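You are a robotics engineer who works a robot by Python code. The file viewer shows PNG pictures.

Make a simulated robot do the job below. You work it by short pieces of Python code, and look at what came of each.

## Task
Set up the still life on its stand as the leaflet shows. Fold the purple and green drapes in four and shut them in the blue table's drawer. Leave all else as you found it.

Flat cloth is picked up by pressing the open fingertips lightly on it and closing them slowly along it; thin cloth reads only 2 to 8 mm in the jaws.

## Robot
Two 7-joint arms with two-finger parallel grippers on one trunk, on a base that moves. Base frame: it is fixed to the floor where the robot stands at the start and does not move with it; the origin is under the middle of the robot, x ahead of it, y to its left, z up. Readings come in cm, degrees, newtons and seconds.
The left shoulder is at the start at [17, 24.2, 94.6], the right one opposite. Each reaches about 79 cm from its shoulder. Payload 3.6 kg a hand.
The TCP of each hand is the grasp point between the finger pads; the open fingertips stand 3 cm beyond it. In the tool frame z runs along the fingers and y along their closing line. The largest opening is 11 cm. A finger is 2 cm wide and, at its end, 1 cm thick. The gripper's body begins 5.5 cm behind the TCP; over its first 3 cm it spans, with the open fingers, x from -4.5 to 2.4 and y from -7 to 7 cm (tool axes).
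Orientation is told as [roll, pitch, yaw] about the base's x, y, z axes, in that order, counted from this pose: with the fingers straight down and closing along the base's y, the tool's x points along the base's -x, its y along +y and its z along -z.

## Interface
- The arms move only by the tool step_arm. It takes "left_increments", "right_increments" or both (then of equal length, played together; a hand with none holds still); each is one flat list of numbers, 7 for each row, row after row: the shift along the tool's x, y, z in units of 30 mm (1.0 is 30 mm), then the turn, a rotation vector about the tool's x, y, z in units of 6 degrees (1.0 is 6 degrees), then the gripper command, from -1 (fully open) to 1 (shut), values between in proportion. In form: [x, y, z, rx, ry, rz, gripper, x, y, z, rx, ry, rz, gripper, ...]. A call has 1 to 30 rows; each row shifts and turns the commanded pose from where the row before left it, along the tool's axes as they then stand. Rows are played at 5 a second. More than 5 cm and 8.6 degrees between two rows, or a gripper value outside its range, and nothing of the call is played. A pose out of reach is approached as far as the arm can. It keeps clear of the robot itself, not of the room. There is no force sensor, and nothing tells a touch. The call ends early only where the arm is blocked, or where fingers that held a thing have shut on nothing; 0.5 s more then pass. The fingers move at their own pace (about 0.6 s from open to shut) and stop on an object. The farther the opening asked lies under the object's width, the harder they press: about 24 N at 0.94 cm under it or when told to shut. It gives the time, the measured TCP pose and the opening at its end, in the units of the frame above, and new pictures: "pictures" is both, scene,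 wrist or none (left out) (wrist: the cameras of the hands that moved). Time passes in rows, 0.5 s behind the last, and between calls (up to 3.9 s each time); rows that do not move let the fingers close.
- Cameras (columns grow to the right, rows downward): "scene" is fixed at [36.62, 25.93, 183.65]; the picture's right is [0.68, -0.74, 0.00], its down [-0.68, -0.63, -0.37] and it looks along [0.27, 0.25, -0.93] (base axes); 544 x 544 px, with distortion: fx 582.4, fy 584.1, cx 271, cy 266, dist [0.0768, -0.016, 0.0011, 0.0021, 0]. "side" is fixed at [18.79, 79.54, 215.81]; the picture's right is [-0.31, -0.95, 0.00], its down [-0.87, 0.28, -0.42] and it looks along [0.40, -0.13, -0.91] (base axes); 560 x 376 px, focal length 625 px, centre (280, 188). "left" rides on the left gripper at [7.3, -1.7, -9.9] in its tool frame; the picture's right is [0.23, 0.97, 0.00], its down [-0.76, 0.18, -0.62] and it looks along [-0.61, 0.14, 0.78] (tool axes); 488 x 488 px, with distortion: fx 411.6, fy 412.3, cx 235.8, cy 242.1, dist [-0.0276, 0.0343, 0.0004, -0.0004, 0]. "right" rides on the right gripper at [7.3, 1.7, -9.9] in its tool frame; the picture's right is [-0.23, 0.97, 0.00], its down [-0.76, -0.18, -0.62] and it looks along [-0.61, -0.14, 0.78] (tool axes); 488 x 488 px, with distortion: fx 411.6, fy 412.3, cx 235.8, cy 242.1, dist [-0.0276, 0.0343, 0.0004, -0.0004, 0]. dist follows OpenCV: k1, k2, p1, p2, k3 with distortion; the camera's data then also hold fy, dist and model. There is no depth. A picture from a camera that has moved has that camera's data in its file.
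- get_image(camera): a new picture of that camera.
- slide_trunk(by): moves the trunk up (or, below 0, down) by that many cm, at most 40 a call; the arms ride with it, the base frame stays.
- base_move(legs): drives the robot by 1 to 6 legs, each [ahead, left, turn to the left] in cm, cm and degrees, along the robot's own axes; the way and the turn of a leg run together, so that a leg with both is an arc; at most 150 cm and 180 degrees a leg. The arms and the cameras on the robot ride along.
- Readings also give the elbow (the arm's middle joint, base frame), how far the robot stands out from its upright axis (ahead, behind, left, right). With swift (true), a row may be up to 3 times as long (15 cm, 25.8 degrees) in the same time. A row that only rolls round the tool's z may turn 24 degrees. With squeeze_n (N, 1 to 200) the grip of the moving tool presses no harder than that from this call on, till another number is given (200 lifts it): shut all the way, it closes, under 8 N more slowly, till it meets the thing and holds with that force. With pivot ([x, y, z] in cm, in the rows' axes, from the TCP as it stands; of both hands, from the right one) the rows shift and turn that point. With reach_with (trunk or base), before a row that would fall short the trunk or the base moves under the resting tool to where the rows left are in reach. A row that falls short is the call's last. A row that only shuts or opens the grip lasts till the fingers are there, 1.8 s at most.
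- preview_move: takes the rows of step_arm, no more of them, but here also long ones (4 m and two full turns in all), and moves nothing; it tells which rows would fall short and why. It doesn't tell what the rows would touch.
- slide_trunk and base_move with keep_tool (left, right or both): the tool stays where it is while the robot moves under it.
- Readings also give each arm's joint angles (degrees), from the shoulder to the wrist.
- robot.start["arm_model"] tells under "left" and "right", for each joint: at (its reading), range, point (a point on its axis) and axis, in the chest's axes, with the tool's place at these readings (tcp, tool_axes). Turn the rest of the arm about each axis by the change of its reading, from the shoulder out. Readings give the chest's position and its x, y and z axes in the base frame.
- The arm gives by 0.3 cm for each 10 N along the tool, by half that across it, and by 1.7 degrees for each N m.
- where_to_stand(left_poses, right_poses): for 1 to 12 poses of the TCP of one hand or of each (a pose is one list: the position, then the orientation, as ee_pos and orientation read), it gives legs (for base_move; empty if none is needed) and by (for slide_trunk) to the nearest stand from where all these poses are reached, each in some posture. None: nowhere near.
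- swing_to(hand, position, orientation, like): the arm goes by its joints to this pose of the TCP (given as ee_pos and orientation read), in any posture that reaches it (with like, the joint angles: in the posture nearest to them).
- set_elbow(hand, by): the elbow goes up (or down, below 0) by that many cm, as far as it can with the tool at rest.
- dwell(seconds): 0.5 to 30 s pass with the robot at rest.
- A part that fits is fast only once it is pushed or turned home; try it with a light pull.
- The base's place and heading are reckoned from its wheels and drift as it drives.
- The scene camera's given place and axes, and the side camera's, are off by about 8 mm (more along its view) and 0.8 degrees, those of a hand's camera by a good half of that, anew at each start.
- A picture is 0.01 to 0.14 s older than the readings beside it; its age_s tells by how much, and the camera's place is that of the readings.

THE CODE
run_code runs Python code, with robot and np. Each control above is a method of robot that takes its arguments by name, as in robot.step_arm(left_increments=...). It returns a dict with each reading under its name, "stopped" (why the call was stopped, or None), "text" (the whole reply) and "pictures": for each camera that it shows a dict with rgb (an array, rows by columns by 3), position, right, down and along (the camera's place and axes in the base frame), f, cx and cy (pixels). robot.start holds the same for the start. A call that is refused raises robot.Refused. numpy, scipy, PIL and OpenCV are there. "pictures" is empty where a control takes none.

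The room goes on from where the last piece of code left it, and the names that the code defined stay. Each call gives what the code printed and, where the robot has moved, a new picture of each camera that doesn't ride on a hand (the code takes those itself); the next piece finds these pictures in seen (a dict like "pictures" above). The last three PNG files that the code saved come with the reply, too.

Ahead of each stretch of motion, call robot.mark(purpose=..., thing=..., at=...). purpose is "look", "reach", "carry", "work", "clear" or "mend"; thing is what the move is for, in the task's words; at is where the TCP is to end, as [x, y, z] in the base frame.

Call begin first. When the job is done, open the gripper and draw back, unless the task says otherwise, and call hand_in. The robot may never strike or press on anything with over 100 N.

Request:
begin()

```text
The code runs in /workdir/runs/start0.
clock: 0.0
left_ee_pos: [45.34, 34.13, 82.6]
left_orientation: [-0.3, 0.1, 0.0]
left_width: 10.99
left_joint angles: [147.8, 79.2, -110.5, 129.7, 141.6, -117.0, 89.3]
left_elbow: [24.73, 54.3, 98.3]
right_ee_pos: [48.58, -7.15, 85.35]
right_orientation: [0.0, 0.0, 0.0]
right_width: 10.99
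right_joint angles: [123.3, 26.5, -80.1, 115.2, -119.9, 122.8, -132.2]
right_elbow: [45.8, -35.51, 99.29]
trunk travel left (down, up): [-6.8, 69.5]
robot x, y, heading: [0.22, 0.09, 0.1]
stands out: [55.0, 27.0, 61.0, 42.0]
chest position: [15.29, -0.0, 95.41]
chest axes: [[0.906, 0.0, -0.4232], [0.0, 1.0, -0.0001], [0.4232, 0.0001, 0.906]]
at 0 s; pictures: scene, side
```

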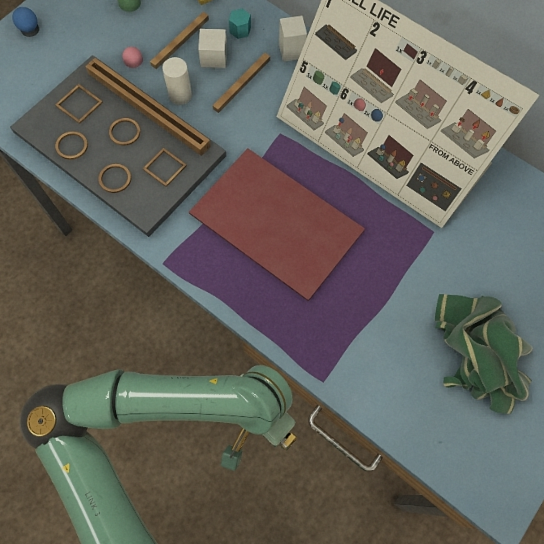

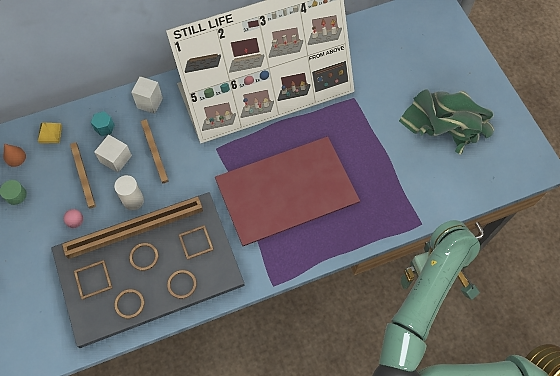

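```python
from PIL import Image
import cv2, json
print(robot.start.keys())
for k,v in robot.start.items():
    if k not in ('pictures','text'): print(k, v)
for k,p in robot.start['pictures'].items():
    print(k,{a:b for a,b in p.items() if a!='rgb'})
S=robot.start['pictures']
def crop(rgb,box,scale,name):
    im=Image.fromarray(rgb).crop(box)
    im=im.resize((int(im.width*scale),int(im.height*scale)),Image.LANCZOS)
    im.save(name); return im
crop(S['scene']['rgb'],(270,0,544,235),4.5,'a.png')
crop(S['side']['rgb'],(160,0,365,145),6,'b.png')
for c in ['left','right']:
    r=robot.get_image(camera=c)
    print(r['text'])
    globals()['im_'+c]=r['pictures'][c]
Image.fromarray(np.hstack([im_left['rgb'],im_right['rgb']])).save('c.png')
```

```text
dict_keys(['stopped', 'text', 'clock', 'left_ee_pos', 'left_orientation', 'left_width', 'left_joint angles', 'left_elbow', 'right_ee_pos', 'right_orientation', 'right_width', 'right_joint angles', 'right_elbow', 'trunk travel left (down, up)', 'robot x, y, heading', 'stands out', 'chest position', 'chest axes', 'pictures', 'arm_model'])
stopped None
clock 0.0
left_ee_pos [45.34, 34.13, 82.6]
left_orientation [-0.3, 0.1, 0.0]
left_width 10.99
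left_joint angles [147.8, 79.2, -110.5, 129.7, 141.6, -117.0, 89.3]
left_elbow [24.73, 54.3, 98.3]
right_ee_pos [48.58, -7.15, 85.35]
right_orientation [0.0, 0.0, 0.0]
right_width 10.99
right_joint angles [123.3, 26.5, -80.1, 115.2, -119.9, 122.8, -132.2]
right_elbow [45.8, -35.51, 99.29]
trunk travel left (down, up) [-6.8, 69.5]
robot x, y, heading [0.22, 0.09, 0.1]
stands out [55.0, 27.0, 61.0, 42.0]
chest position [15.29, -0.0, 95.41]
chest axes [[0.906, 0.0, -0.4232], [0.0, 1.0, -0.0001], [0.4232, 0.0001, 0.906]]
arm_model {'left': {'at': [147.83, 79.23, -110.45, 129.73, 141.64, -117.03, 89.28], 'range': [[-66.0, 170.0], [-23.0, 147.0], [-147.0, 147.0], [2.0, 144.0], [-164.0, 164.0], [-164.0, 164.0], [-172.0, 172.0]], 'point': [[1.92, 17.36, 0.01], [1.92, 24.16, 0.01], [2.85, 33.35, 1.49], [7.31, 54.3, 6.68], [13.98, 49.15, 11.42], [24.56, 34.21, 18.38], [26.88, 34.18, 13.39]], 'axis': [[0.0001, -1.0, -0.0001], [-0.8469, -0.0001, 0.5318], [-0.0994, -0.9824, -0.1584], [0.6109, 0.0654, -0.789], [-0.5406, 0.7626, -0.3553], [-0.996, -0.0089, 0.0886], [-0.4216, 0.0049, 0.9068]], 'slides': [False, False, False, False, False, False, False], 'tcp': [32.57, 34.12, 1.15], 'tool_axes': [[-0.9068, -0.0005, -0.4216], [0.0016, 1.0, -0.0046], [0.4216, -0.0049, -0.9068]]}, 'right': {'at': [123.3, 26.51, -80.12, 115.22, -119.9, 122.79, -132.2], 'range': [[-66.0, 170.0], [-23.0, 147.0], [-147.0, 147.0], [2.0, 144.0], [-164.0, 164.0], [-164.0, 164.0], [-172.0, 172.0]], 'point': [[1.92, -17.38, 0.0], [1.92, -24.18, 0.0], [8.92, -28.36, 4.6], [26.04, -35.54, 16.47], [27.69, -26.52, 19.52], [26.29, -7.18, 22.24], [28.62, -7.18, 17.26]], 'axis': [[0.0001, -1.0, -0.0001], [0.5496, 0.0001, -0.8354], [0.7476, -0.4464, 0.4918], [-0.6054, -0.1536, 0.7809], [-0.0715, 0.9877, 0.1388], [-0.3695, 0.5815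, -0.7248], [0.4235, 0.0001, -0.9059]], 'slides': [False, False, False, False, False, False, False], 'tcp': [34.34, -7.17, 5.03], 'tool_axes': [[-0.9059, -0.0003, -0.4235], [-0.0004, 1.0, -0.0001], [0.4235, 0.0001, -0.9059]]}}
scene {'position': array([ 36.62,  25.93, 183.65]), 'right': array([ 0.6774, -0.7356,  0.    ]), 'down': array([-0.6841, -0.63  , -0.3675]), 'along': array([ 0.2703,  0.249 , -0.93  ]), 'f': 582.4, 'cx': 271.0, 'cy': 266.0, 'fy': 584.1, 'dist': array([ 0.0768, -0.016 ,  0.0011,  0.0021,  0.    ]), 'model': 'radial', 'age_s': 0.064}
right {'position': array([41.21, -5.4 , 95.28]), 'right': array([ 0.2273,  0.9738, -0.0017]), 'down': array([ 0.7628, -0.1769,  0.6221]), 'along': array([ 0.6055, -0.1426, -0.783 ]), 'f': 411.6, 'cx': 235.8, 'cy': 242.1, 'fy': 412.3, 'dist': array([-0.0276,  0.0343,  0.0004, -0.0004,  0.    ]), 'model': 'radial', 'age_s': 0.041}
left {'position': array([38.11, 32.55, 92.43]), 'right': array([-0.2272,  0.9738, -0.005 ]), 'down': array([0.7642, 0.1815, 0.6189]), 'along': array([ 0.6036,  0.1368, -0.7854]), 'f': 411.6, 'cx': 235.8, 'cy': 242.1, 'fy': 412.3, 'dist': array([-0.0276,  0.0343,  0.0004, -0.0004,  0.    ]), 'model': 'radial', 'age_s': 0.023}
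side {'position': array([ 18.79,  79.54, 215.81]), 'right': array([-0.3051, -0.9523,  0.    ]), 'down': array([-0.8652,  0.2772, -0.4178]), 'along': array([ 0.3979, -0.1275, -0.9085]), 'f': 625.3, 'cx': 280.0, 'cy': 188.0, 'age_s': 0.066}
taken
taken
at 0 s; pictures: a.png, b.png, c.png
```

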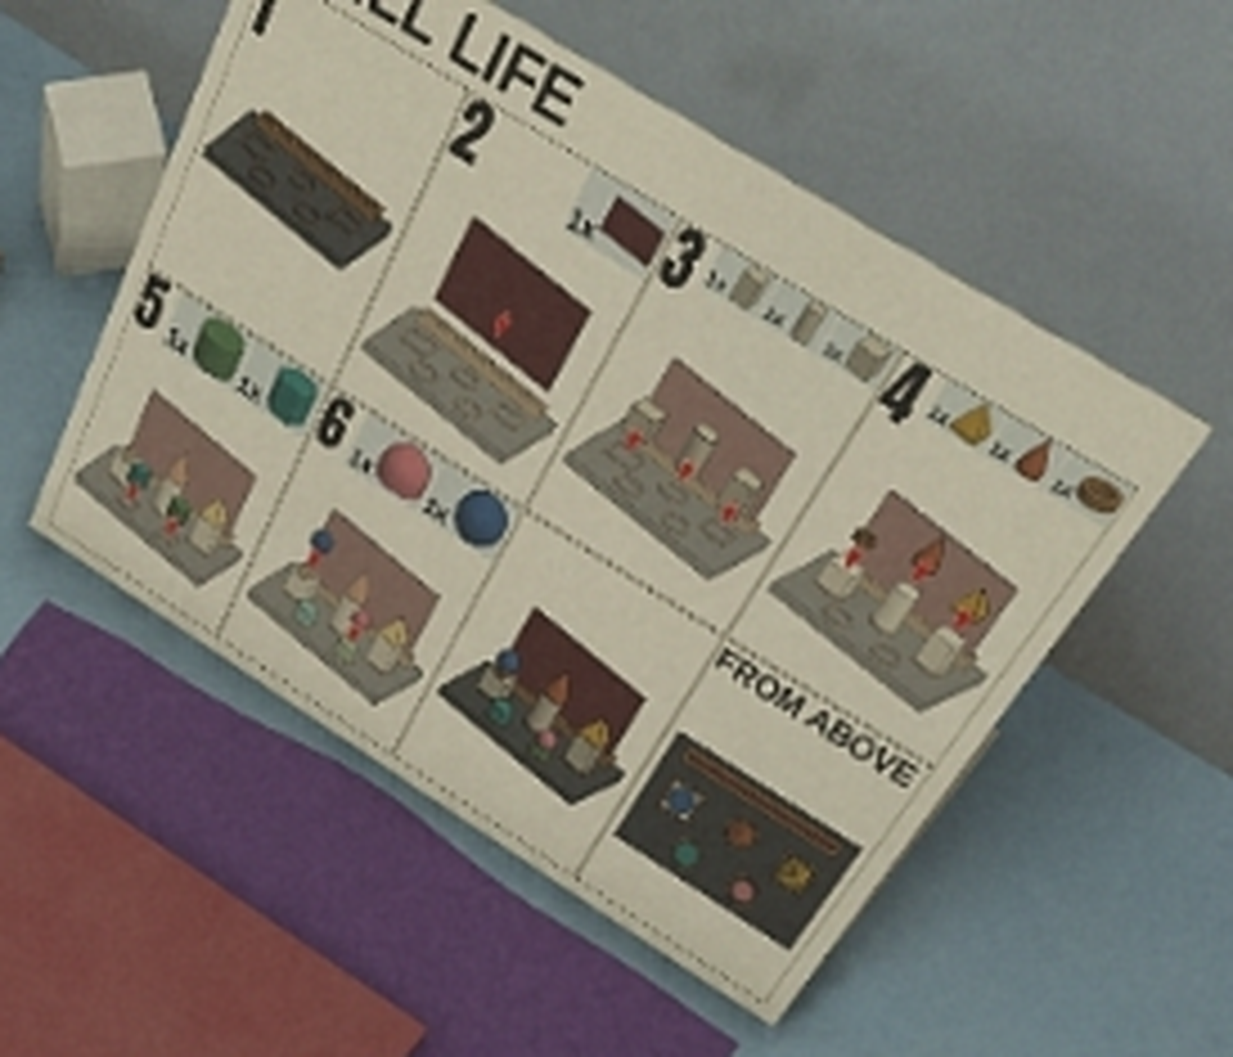

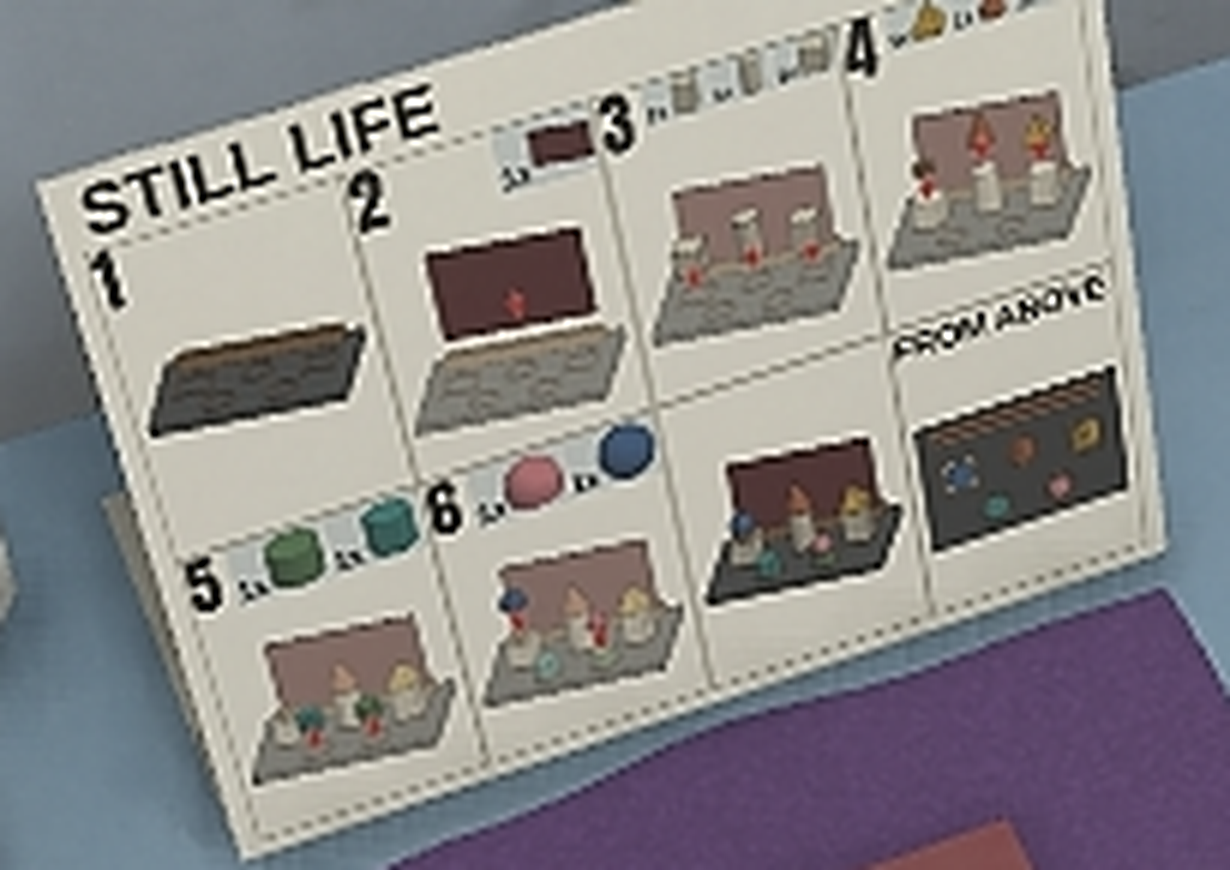

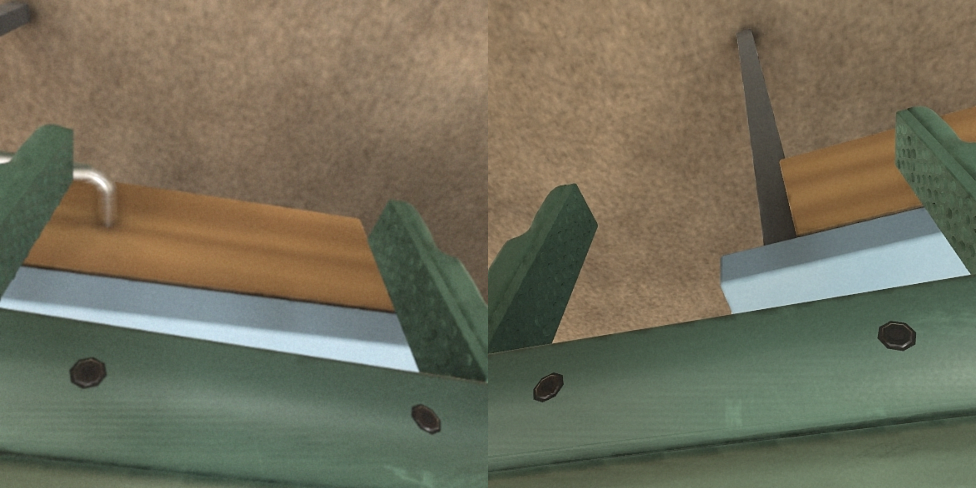

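```python
def K_of(p):
    return np.array([[p['f'],0,p['cx']],[0,p.get('fy',p['f']),p['cy']],[0,0,1.]]), np.array(p.get('dist',np.zeros(5)),float)
def Rc(p): return np.array([p['right'],p['down'],p['along']],float)
def ray(p,uv):
    K,d=K_of(p)
    n=cv2.undistortPoints(np.array(uv,float).reshape(-1,1,2),K,d).reshape(-1,2)
    v=np.c_[n,np.ones(len(n))]@Rc(p)
    v/=np.linalg.norm(v,axis=1)[:,None]
    return v if np.ndim(uv)>1 else v[0]
def proj(p,X):
    K,d=K_of(p)
    Xc=(np.atleast_2d(np.array(X,float))-p['position'])@Rc(p).T
    uv,_=cv2.projectPoints(Xc,np.zeros(3),np.zeros(3),K,d)
    uv=uv.reshape(-1,2)
    return uv if np.ndim(X)>1 else uv[0]
def onz(p,uv,z):
    v=ray(p,uv); o=np.array(p['position'])
    t=(z-o[2])/v[...,2]
    return o+v*np.expand_dims(t,-1)
def tri(*obs):
    A=np.zeros((3,3));b=np.zeros(3)
    for p,uv in obs:
        v=ray(p,uv);M=np.eye(3)-np.outer(v,v);A+=M;b+=M@p['position']
    X=np.linalg.solve(A,b)
    return X,[float(np.linalg.norm(proj(p,X)-np.array(uv))) for p,uv in obs]
from PIL import ImageDraw
def zoom(p,box,scale,name,grid=20,pts=None,gain=1.0):
    rgb=p['rgb'] if isinstance(p,dict) else p
    if gain!=1: rgb=np.clip(rgb.astype(float)*gain,0,255).astype(np.uint8)
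    im=Image.fromarray(rgb).crop(box)
    im=im.resize((int(im.width*scale),int(im.height*scale)),Image.BICUBIC)
    d=ImageDraw.Draw(im)
    if grid:
        for u in range((box[0]//grid+1)*grid,box[2],grid):
            x=(u+.5-box[0])*scale; d.line([x,0,x,8],fill=(255,255,0)); d.text((x+2,8),str(u),fill=(255,255,0))
            for v in range((box[1]//grid+1)*grid,box[3],grid):
                y=(v+.5-box[1])*scale; d.line([x-2,y,x+2,y],fill=(255,255,0)); d.line([x,y-2,x,y+2],fill=(255,255,0))
        for v in range((box[1]//grid+1)*grid,box[3],grid):
            y=(v+.5-box[1])*scale; d.line([0,y,8,y],fill=(255,255,0)); d.text((10,y-5),str(v),fill=(255,255,0))
    if pts is not None:
        for q in np.atleast_2d(pts):
            x=(q[0]+.5-box[0])*scale;y=(q[1]+.5-box[1])*scale
            d.ellipse([x-2,y-2,x+2,y+2],outline=(255,0,0))
    if name: im.save(name)
    return im
np.set_printoptions(precision=2,suppress=True,linewidth=160)
sc=S['scene'];sd=S['side']
zoom(sc,(0,0,320,250),4,'a.png',gain=1.3)
zoom(sd,(0,70,260,360),4.5,'b.png',gain=1.2)
zoom(sc,(150,120,544,544),3,'c.png',gain=1.3)
```

```text
at 0 s; pictures: a.png, b.png, c.png
```

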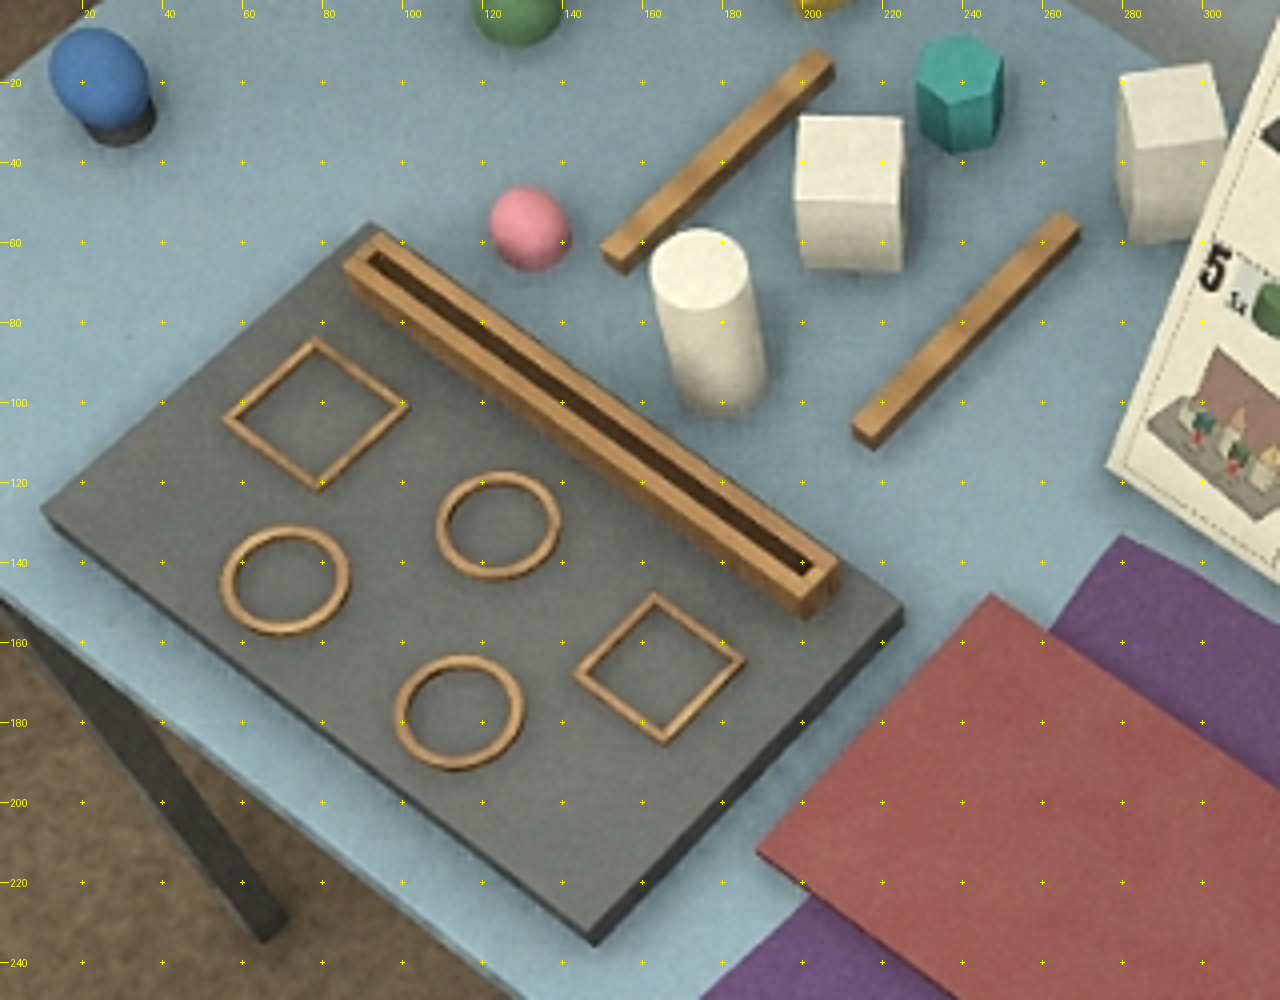

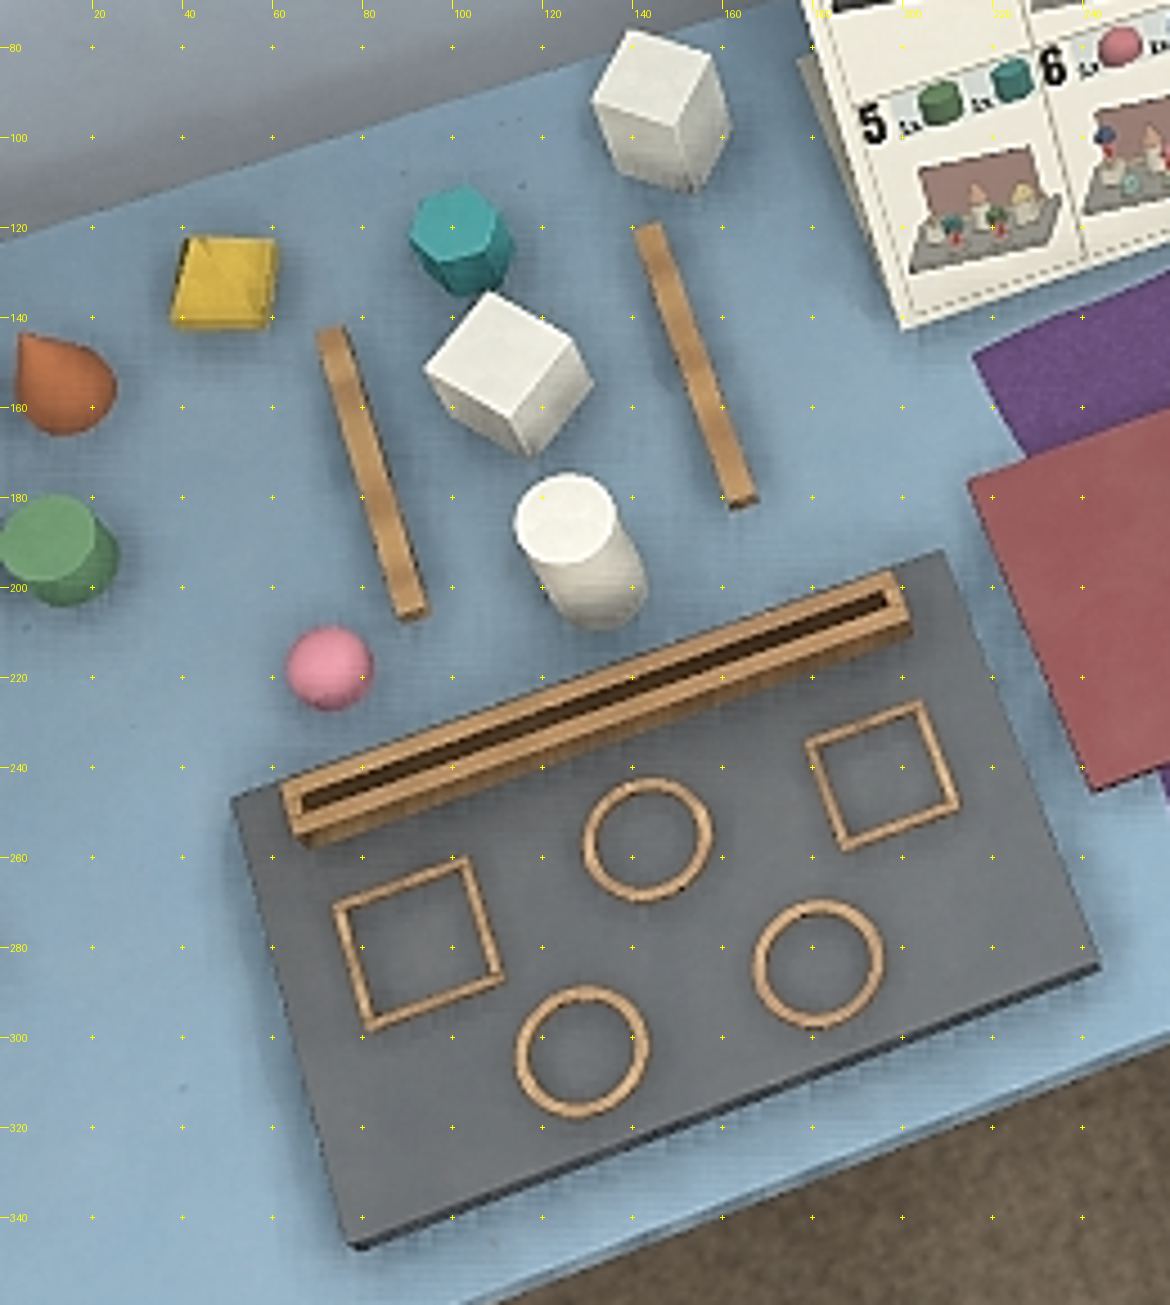

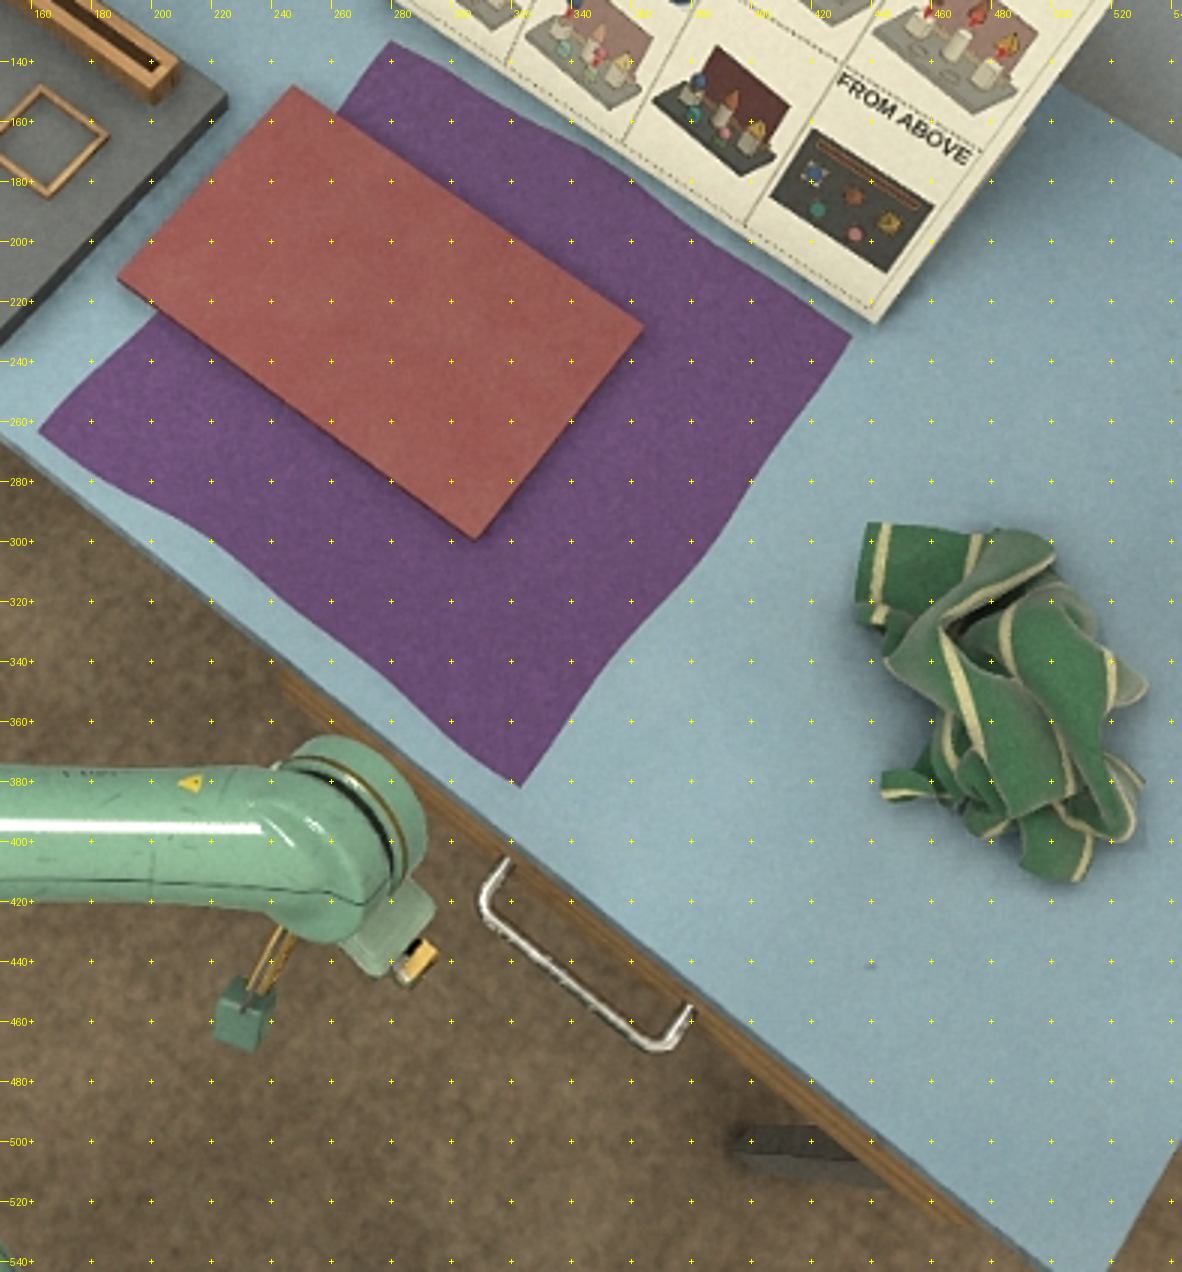

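```python
zoom(sd,(200,85,440,300),5,'a.png',gain=1.2)
zoom(sd,(370,0,560,300),4,'b.png',gain=1.2)
zoom(sc,(0,0,70,60),12,'c.png',gain=1.6,grid=10)
```

```text
at 0 s; pictures: a.png, b.png, c.png
```

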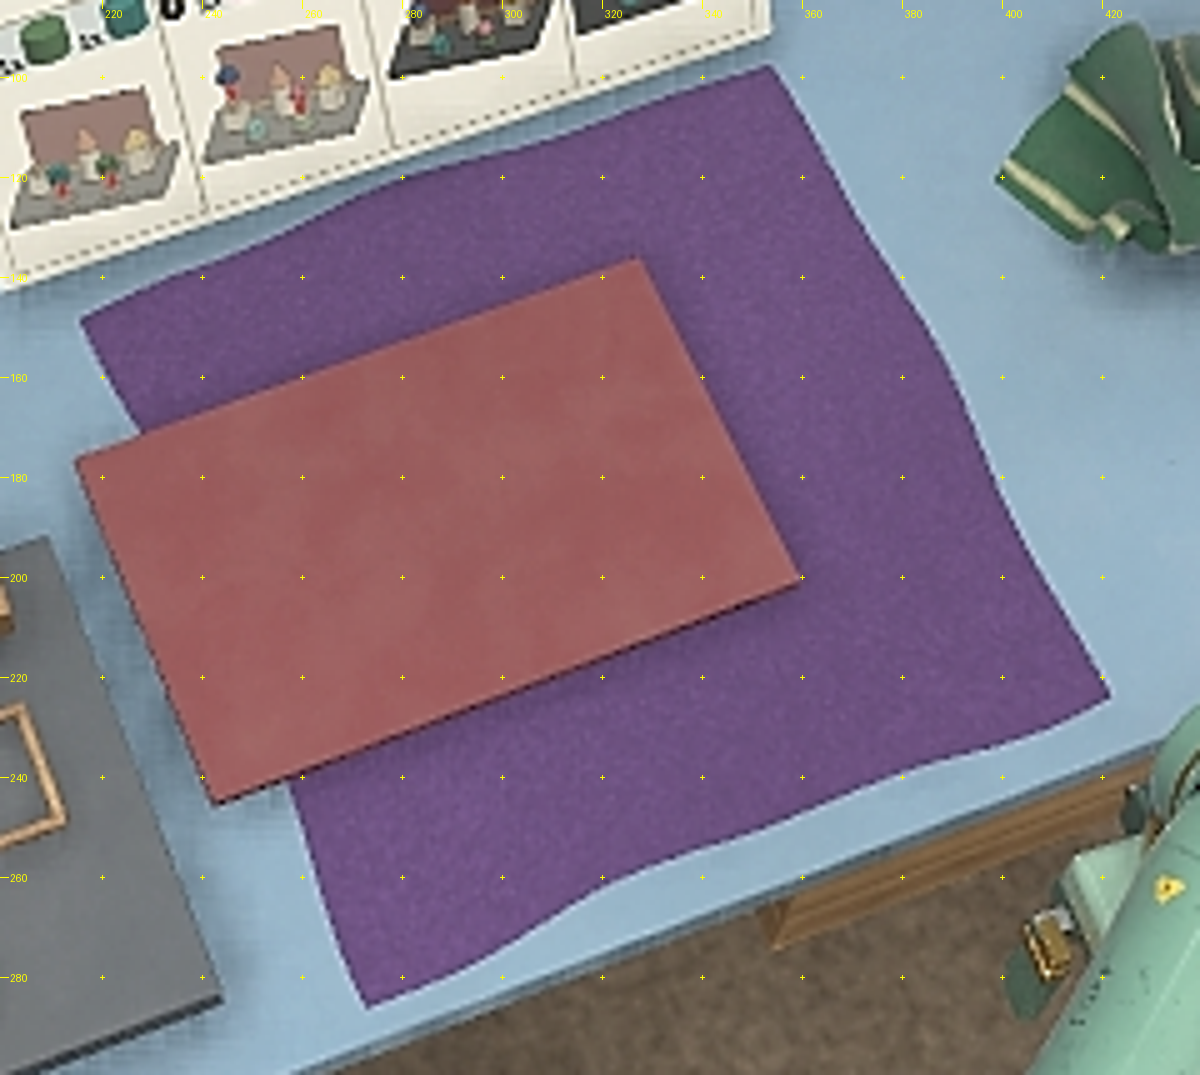

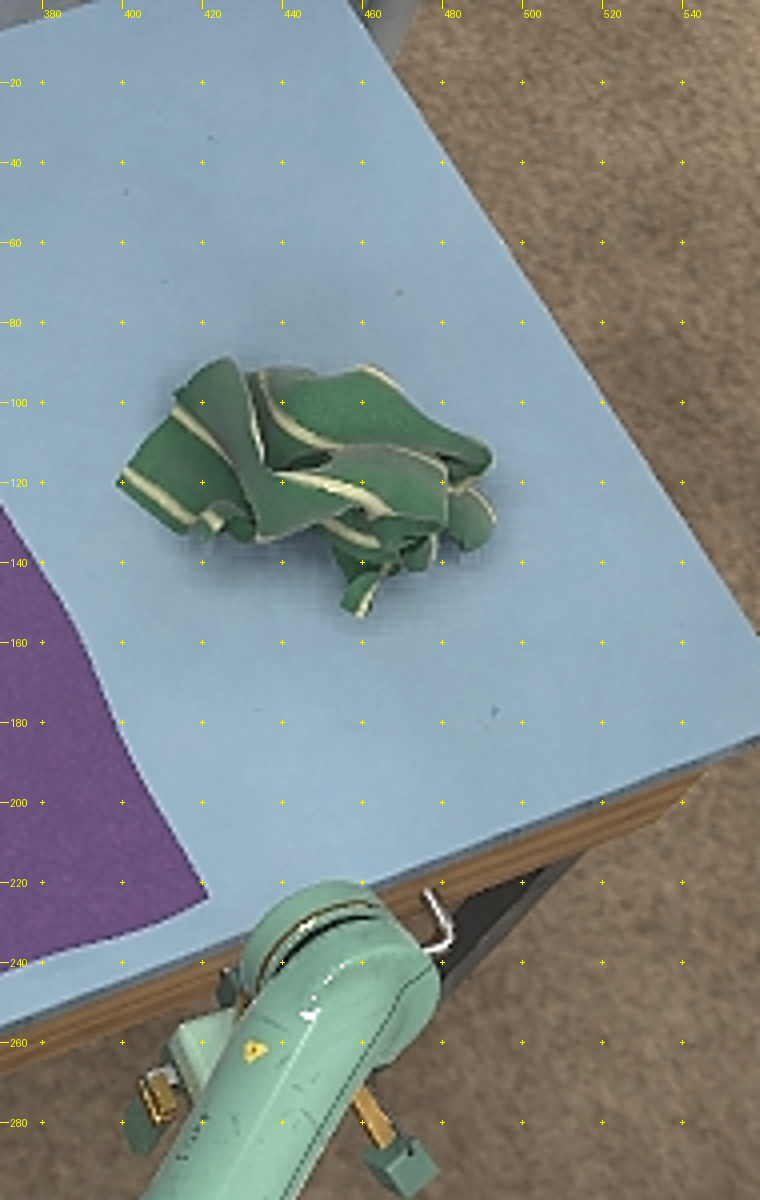

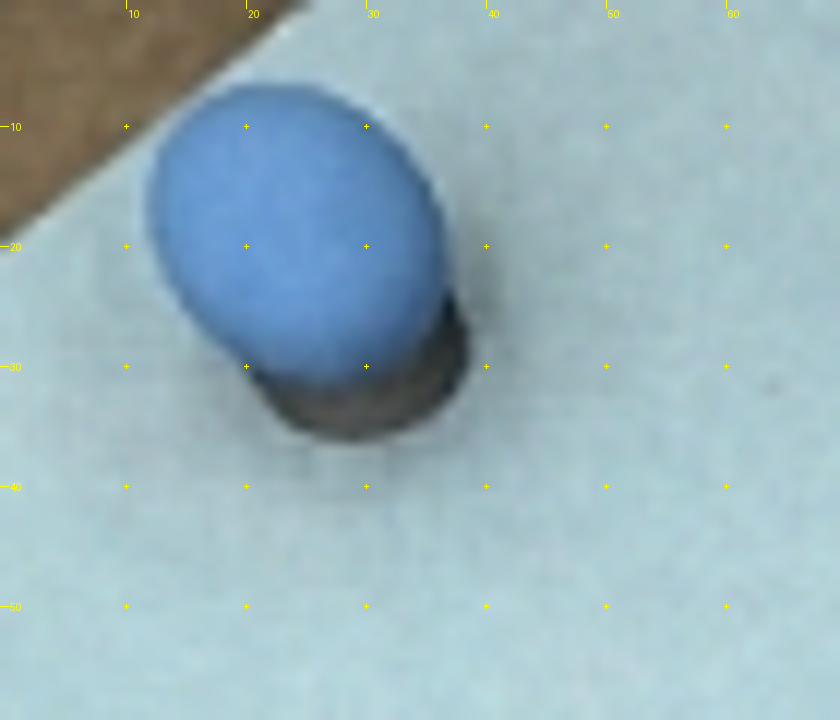

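```python
def Z(box,scale):
    return lambda x,y:(box[0]+x/scale-.5,box[1]+y/scale-.5)
a=Z((0,0),4); b=Z((0,70),4.5); c=Z((150,120),3); d=Z((200,85),5); e=Z((370,0),4)
corr={
'stand_FL':(a(41,509),b(353,1243)),
'stand_FR':(a(593,932),b(1099,963)),
'stand_BR':(a(904,605),b(943,549)),
'stand_BL':(a(370,221),b(231,800)),
'slot_L':(a(375,259),b(303,803)),
'slot_R':(a(808,569),b(884,598)),
'sqL_1':(a(315,340),b(335,908)),
'sqL_2':(a(406,406),b(466,861)),
'sqL_3':(a(318,489),b(501,979)),
'sqL_4':(a(226,418),b(370,1028)),
'sqR_1':(a(654,596),b(809,744)),
'sqR_2':(a(742,660),b(920,705)),
'sqR_3':(a(664,740),b(957,807)),
'sqR_4':(a(577,674),b(846,848)),
'cirB':(a(498,524),b(648,839)),
'cirFL':(a(285,580),b(582,1051)),
'cirFR':(a(459,711),b(819,963)),
'board_BL':(c(293,85),d(75,460)),
'board_BR':(c(644,326),d(638,256)),
'board_FR':(c(474,540),d(799,580)),
'board_FL':(c(118,277),d(215,802)),
'pur_BL':(c(390,40),d(80,319)),
'pur_BR':(c(852,336),d(771,65)),
'pur_FR':(c(521,787),d(1111,696)),
'pur_FL':(c(38,431),d(367,1007)),
'pink':(a(529,228),b(330,668)),
'cyl_top':(a(699,268),b(565,518)),
'cube1':(a(800,115),b(489,291)),
'cube2':(a(903,117),b(573,338)),
'cube3':(a(904,201),b(511,417)),
'cube4':(a(794,198),b(425,370)),
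'box1':(a(1118,74),b(629,30)),
'box2':(a(1210,63),b(712,49)),
'box3':(a(1226,137),b(674,120)),
'box4':(a(1132,148),b(591,99)),
'hex':(a(959,69),b(456,226)),
'st1_far':(a(824,57),b(331,329)),
'st1_near':(a(612,254),b(409,612)),
'st2_far':(a(1071,220),b(648,226)),
'st2_near':(a(863,434),b(741,501)),
'green_c':(c(868,522),e(175,399)),
'green_c2':(c(882,800),e(362,616)),
'leaf_BL':((276.2,116.3),b(903,330)),
'leaf_BR':(c(876,323),d(771,35)),
'handleR':(c(691,1005),e(426,889)),
}
for k,(u,v) in corr.items():
    X,err=tri((sc,u),(sd,v)); print(k,X,np.round(err,1))
```

```text
stand_FL [ 53.49 111.65  84.23] [6.9 6.7]
stand_FR [56.31 75.21 82.77] [6.5 5.7]
stand_BR [79.44 76.8  83.21] [7.4 6.3]
stand_BL [ 76.76 113.74  83.81] [6.9 6.5]
slot_L [ 74.52 109.86  85.98] [7.3 6.8]
slot_R [76.55 80.36 85.86] [7.3 6.3]
sqL_1 [ 69.58 109.71  84.2 ] [6.9 6.5]
sqL_2 [ 70.02 103.23  84.21] [6.8 6.4]
sqL_3 [ 63.7  102.76  84.1 ] [7.  6.6]
sqL_4 [ 63.21 109.1   84.39] [6.7 6.4]
sqR_1 [70.89 85.88 84.05] [7.  6.2]
sqR_2 [71.32 80.1  83.9 ] [6.9 6. ]
sqR_3 [65.6  79.72 83.84] [6.9 6.1]
sqR_4 [65.19 85.44 83.96] [6.7 6. ]
cirB [68.41 94.53 84.24] [7.  6.3]
cirFL [59.03 99.75 84.27] [7.1 6.7]
cirFR [59.89 88.06 84.09] [7.  6.3]
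board_BL [83.36 74.56 82.1 ] [7.2 6.1]
board_BR [85.61 45.52 82.07] [7.8 6.1]
board_FR [67.17 44.04 82.24] [7.4 5.9]
board_FL [65.02 72.95 82.1 ] [7.1 6.1]
pur_BL [90.81 72.35 81.56] [7.4 6.1]
pur_BR [94.33 35.34 81.41] [7.7 5.8]
pur_FR [57.71 32.25 81.77] [7.1 5.4]
pur_FL [54.11 69.17 81.56] [7. 6.]
pink [ 82.68 108.11  82.84] [7.  6.5]
cyl_top [83.46 94.2  90.22] [7.4 6.5]
cube1 [92.49 94.46 94.91] [15.5 13.2]
cube2 [94.35 91.78 91.49] [1.2 1. ]
cube3 [98.79 97.4  77.79] [0.9 0.8]
cube4 [95.82 99.96 83.03] [16.  14.2]
box1 [105.16  84.8   94.87] [16.7 13.4]
box2 [106.03  81.17  94.44] [3.3 2.6]
box3 [111.43  84.41  82.38] [0.4 0.3]
box4 [110.24  88.29  83.16] [14.  11.7]
hex [104.61  96.83  85.41] [7.4 6.3]
st1_far [101.85 104.69  82.99] [7.6 6.7]
st1_near [ 84.63 103.77  82.63] [7.  6.3]
st2_far [103.18  87.21  82.67] [7.6 6.4]
st2_near [85.87 86.17 82.08] [7.1 6.2]
green_c [79.94 27.29 95.71] [18.6 13.2]
green_c2 [71.25 16.64 82.39] [8.  5.8]
leaf_BL [93.28 75.53 81.73] [7.4 6.2]
leaf_BR [96.01 34.75 81.48] [7.5 5.6]
handleR [56.17 17.19 75.2 ] [7.2 5.3]
at 0 s; pictures: none, as the robot has not moved
```

```python
zoom(im_left,(0,0,488,488),2.5,'a.png')
zoom(im_right,(0,0,488,488),2.5,'b.png')
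zoom(sc,(200,330,544,544),3.6,'c.png',gain=1.4)
for poses in ([[86,59,82,0,0,4]],[[108,85,86,0,0,4]],[[108,85,86,0,-30,4]],[[75,95,105,0,0,94]],[[50,59,80,90,0,94]]):
    try:
        r=robot.where_to_stand(left_poses=poses); print(poses,r['text'])
    except Exception as ex: print(ex)
```

```text
[[86, 59, 82, 0, 0, 4]] legs: [[22.5, 22.5, 0.0]]
by: 0.0
[[108, 85, 86, 0, 0, 4]] legs: [[45.0, 60.0, 0.0], [0.0, 0.0, -15.0]]
by: 20.0
[[108, 85, 86, 0, -30, 4]] legs: [[45.0, 60.0, 0.0]]
by: 20.0
[[75, 95, 105, 0, 0, 94]] legs: [[30.0, 45.0, 0.0]]
by: 10.0
[[50, 59, 80, 90, 0, 94]] legs: [[15.0, 15.0, 0.0]]
by: 0.0
at 0 s; pictures: scene, side, a.png, b.png, c.png
```

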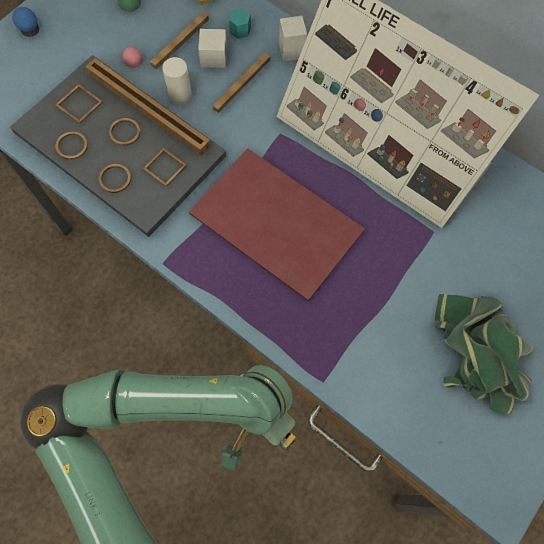

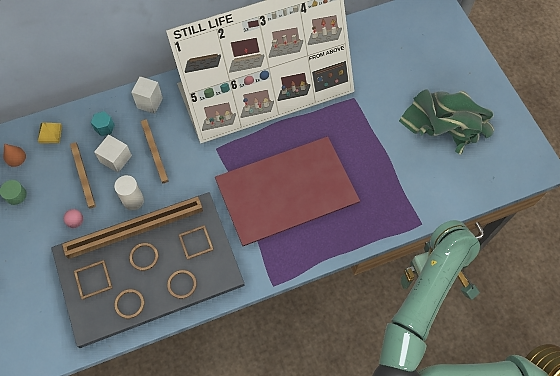

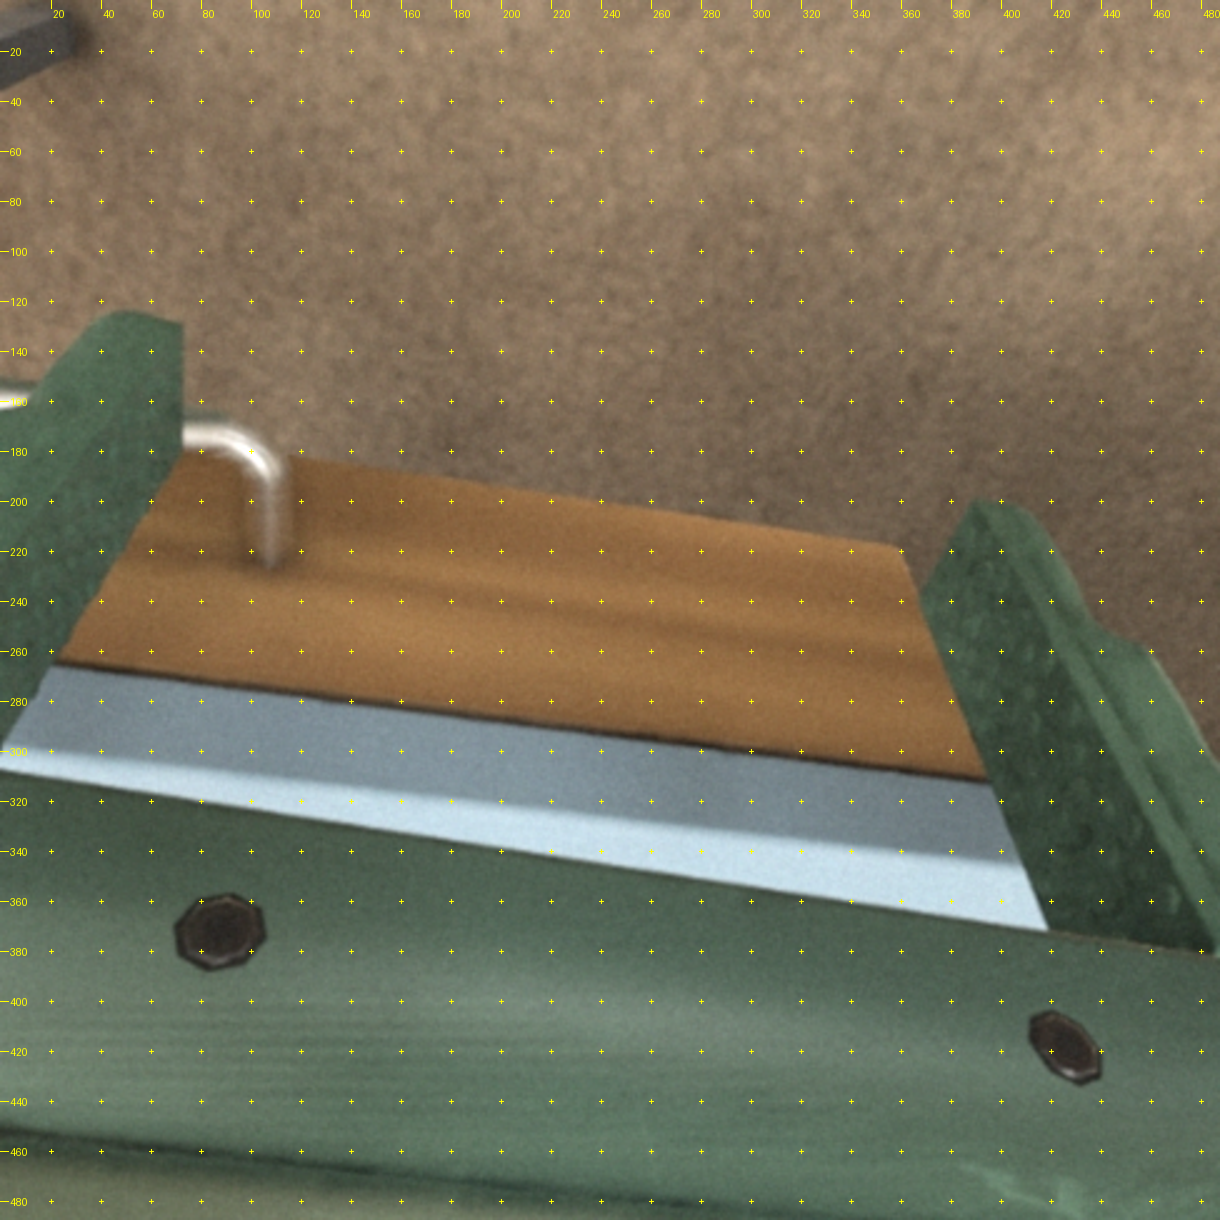

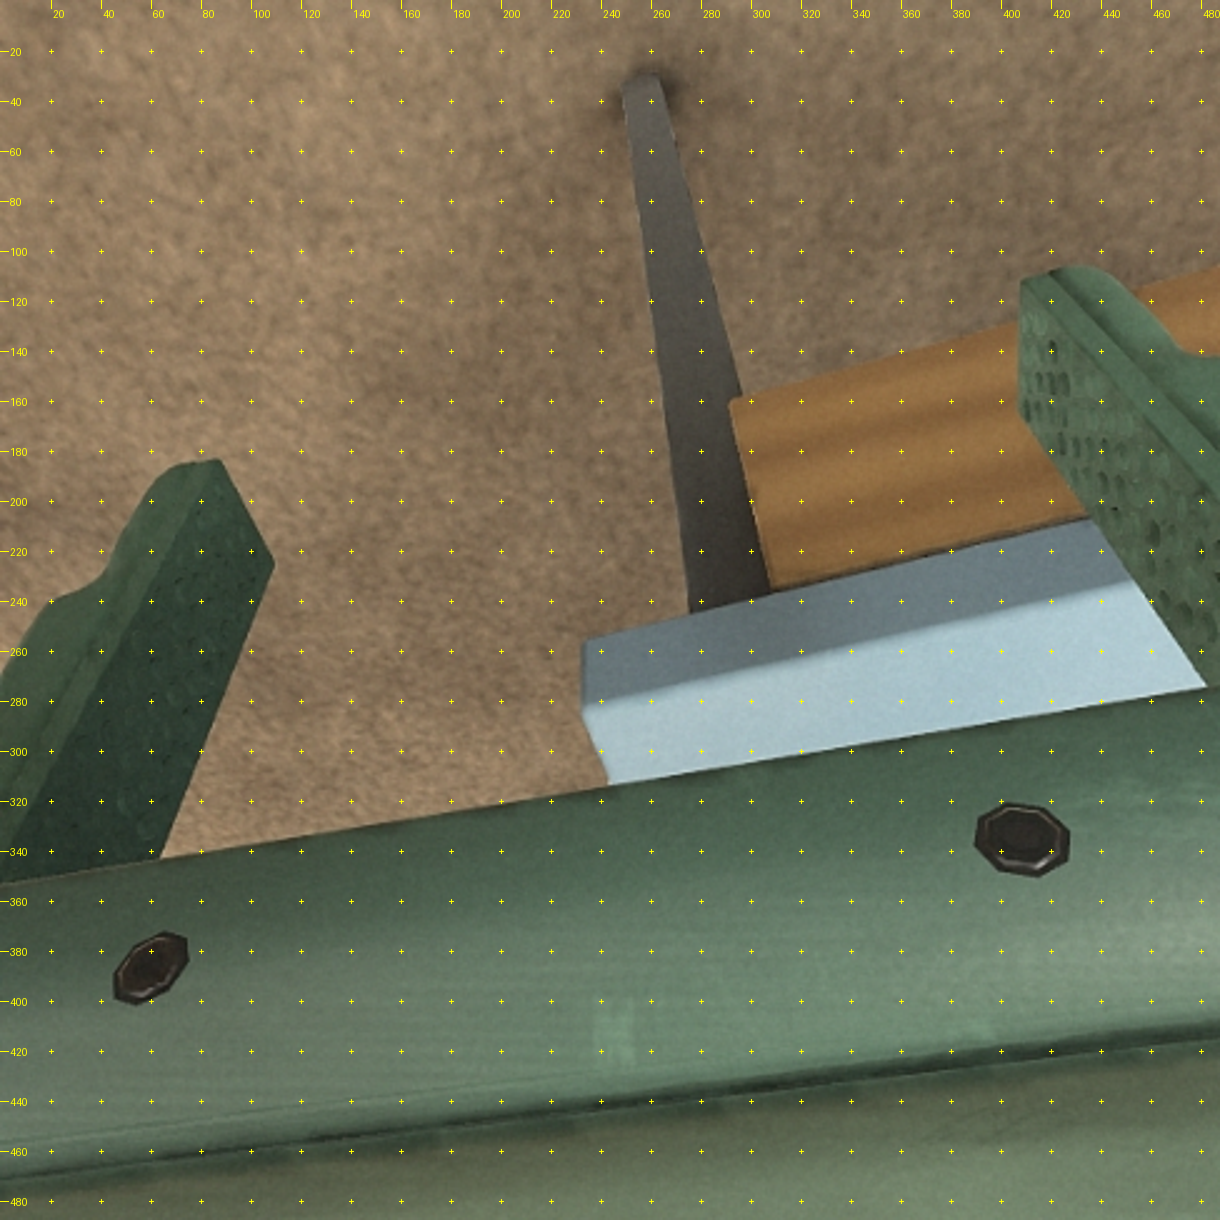

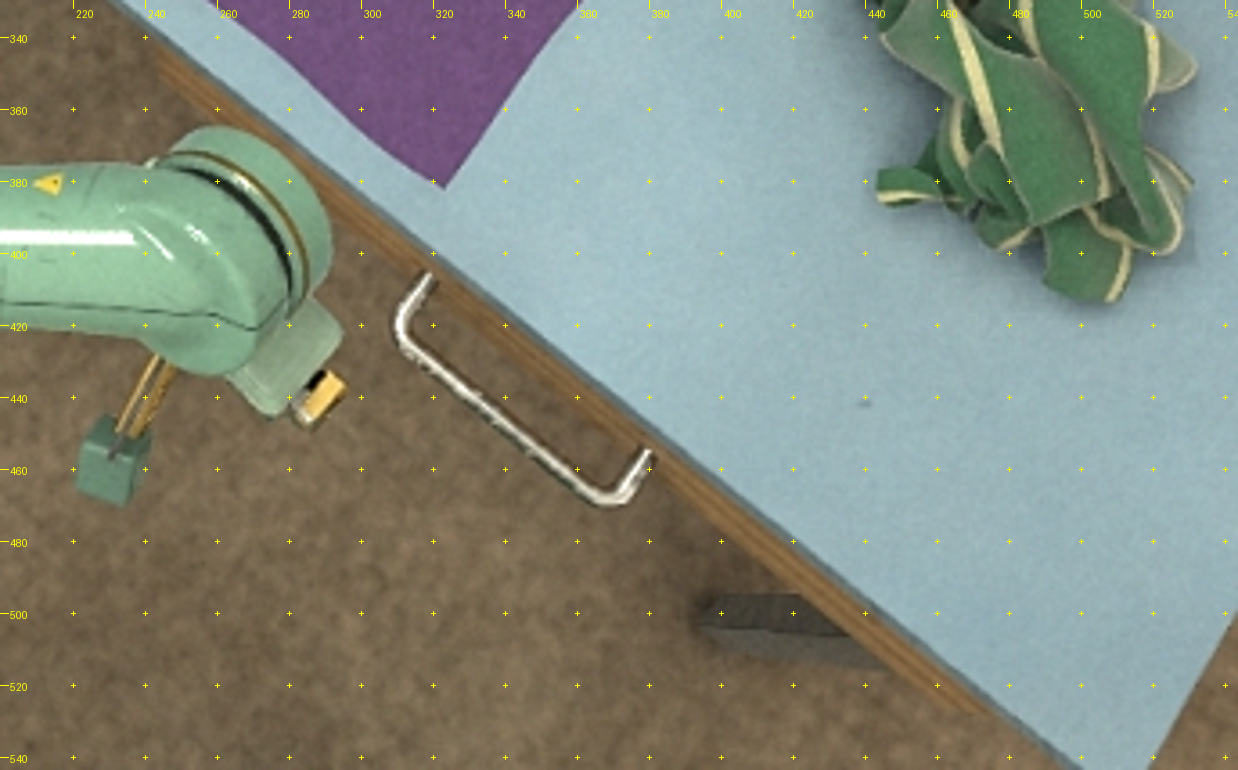

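```python
from scipy.spatial.transform import Rotation as Rot
from scipy.optimize import least_squares
R0=np.diag([-1.,1,-1])
def R_of(rpy): return Rot.from_euler('xyz',rpy,degrees=True).as_matrix()@R0
def rpy_of(R): return Rot.from_matrix(R@R0.T).as_euler('xyz',degrees=True)
st=robot.start
for h,im in (('left',im_left),('right',im_right)):
    R=R_of(st[h+'_orientation']);P=np.array(st[h+'_ee_pos'])
    print(h,'cam in tool',R.T@(im['position']-P),(Rc(im)@R).round(4))
    for sx in (1,-1):
        for sy in (-1,1):
            print(sx,sy,proj(im,P+R@np.array([sx,sy*5.495,3.])))
zoom(im_left,(0,100,140,280),6,'a.png',grid=10,gain=1.3)
i1=zoom(im_left,(340,170,480,350),6,None,grid=10,gain=1.3)
i0=Image.open('a.png'); Image.fromarray(np.hstack([np.array(i0),np.array(i1)])).save('a.png')
i0=zoom(im_right,(0,150,140,330),6,None,grid=10,gain=1.3);i1=zoom(im_right,(348,80,488,260),6,None,grid=10,gain=1.3)
Image.fromarray(np.hstack([np.array(i0),np.array(i1)])).save('b.png')
```

```text
left cam in tool [ 7.25 -1.63 -9.81] [[ 0.23  0.97  0.  ]
 [-0.76  0.18 -0.62]
 [-0.6   0.14  0.78]]
1 -1 [ 75.91 122.22]
1 1 [388.6  188.95]
-1 -1 [ 76.28 175.42]
-1 1 [365.6  232.04]
right cam in tool [ 7.37  1.75 -9.93] [[-0.23  0.97  0.  ]
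 [-0.76 -0.18 -0.62]
 [-0.61 -0.14  0.78]]
1 -1 [ 83.16 190.04]
1 1 [391.59 124.77]
-1 -1 [105.91 232.55]
-1 1 [391.57 177.1 ]
at 0 s; pictures: a.png, b.png
```

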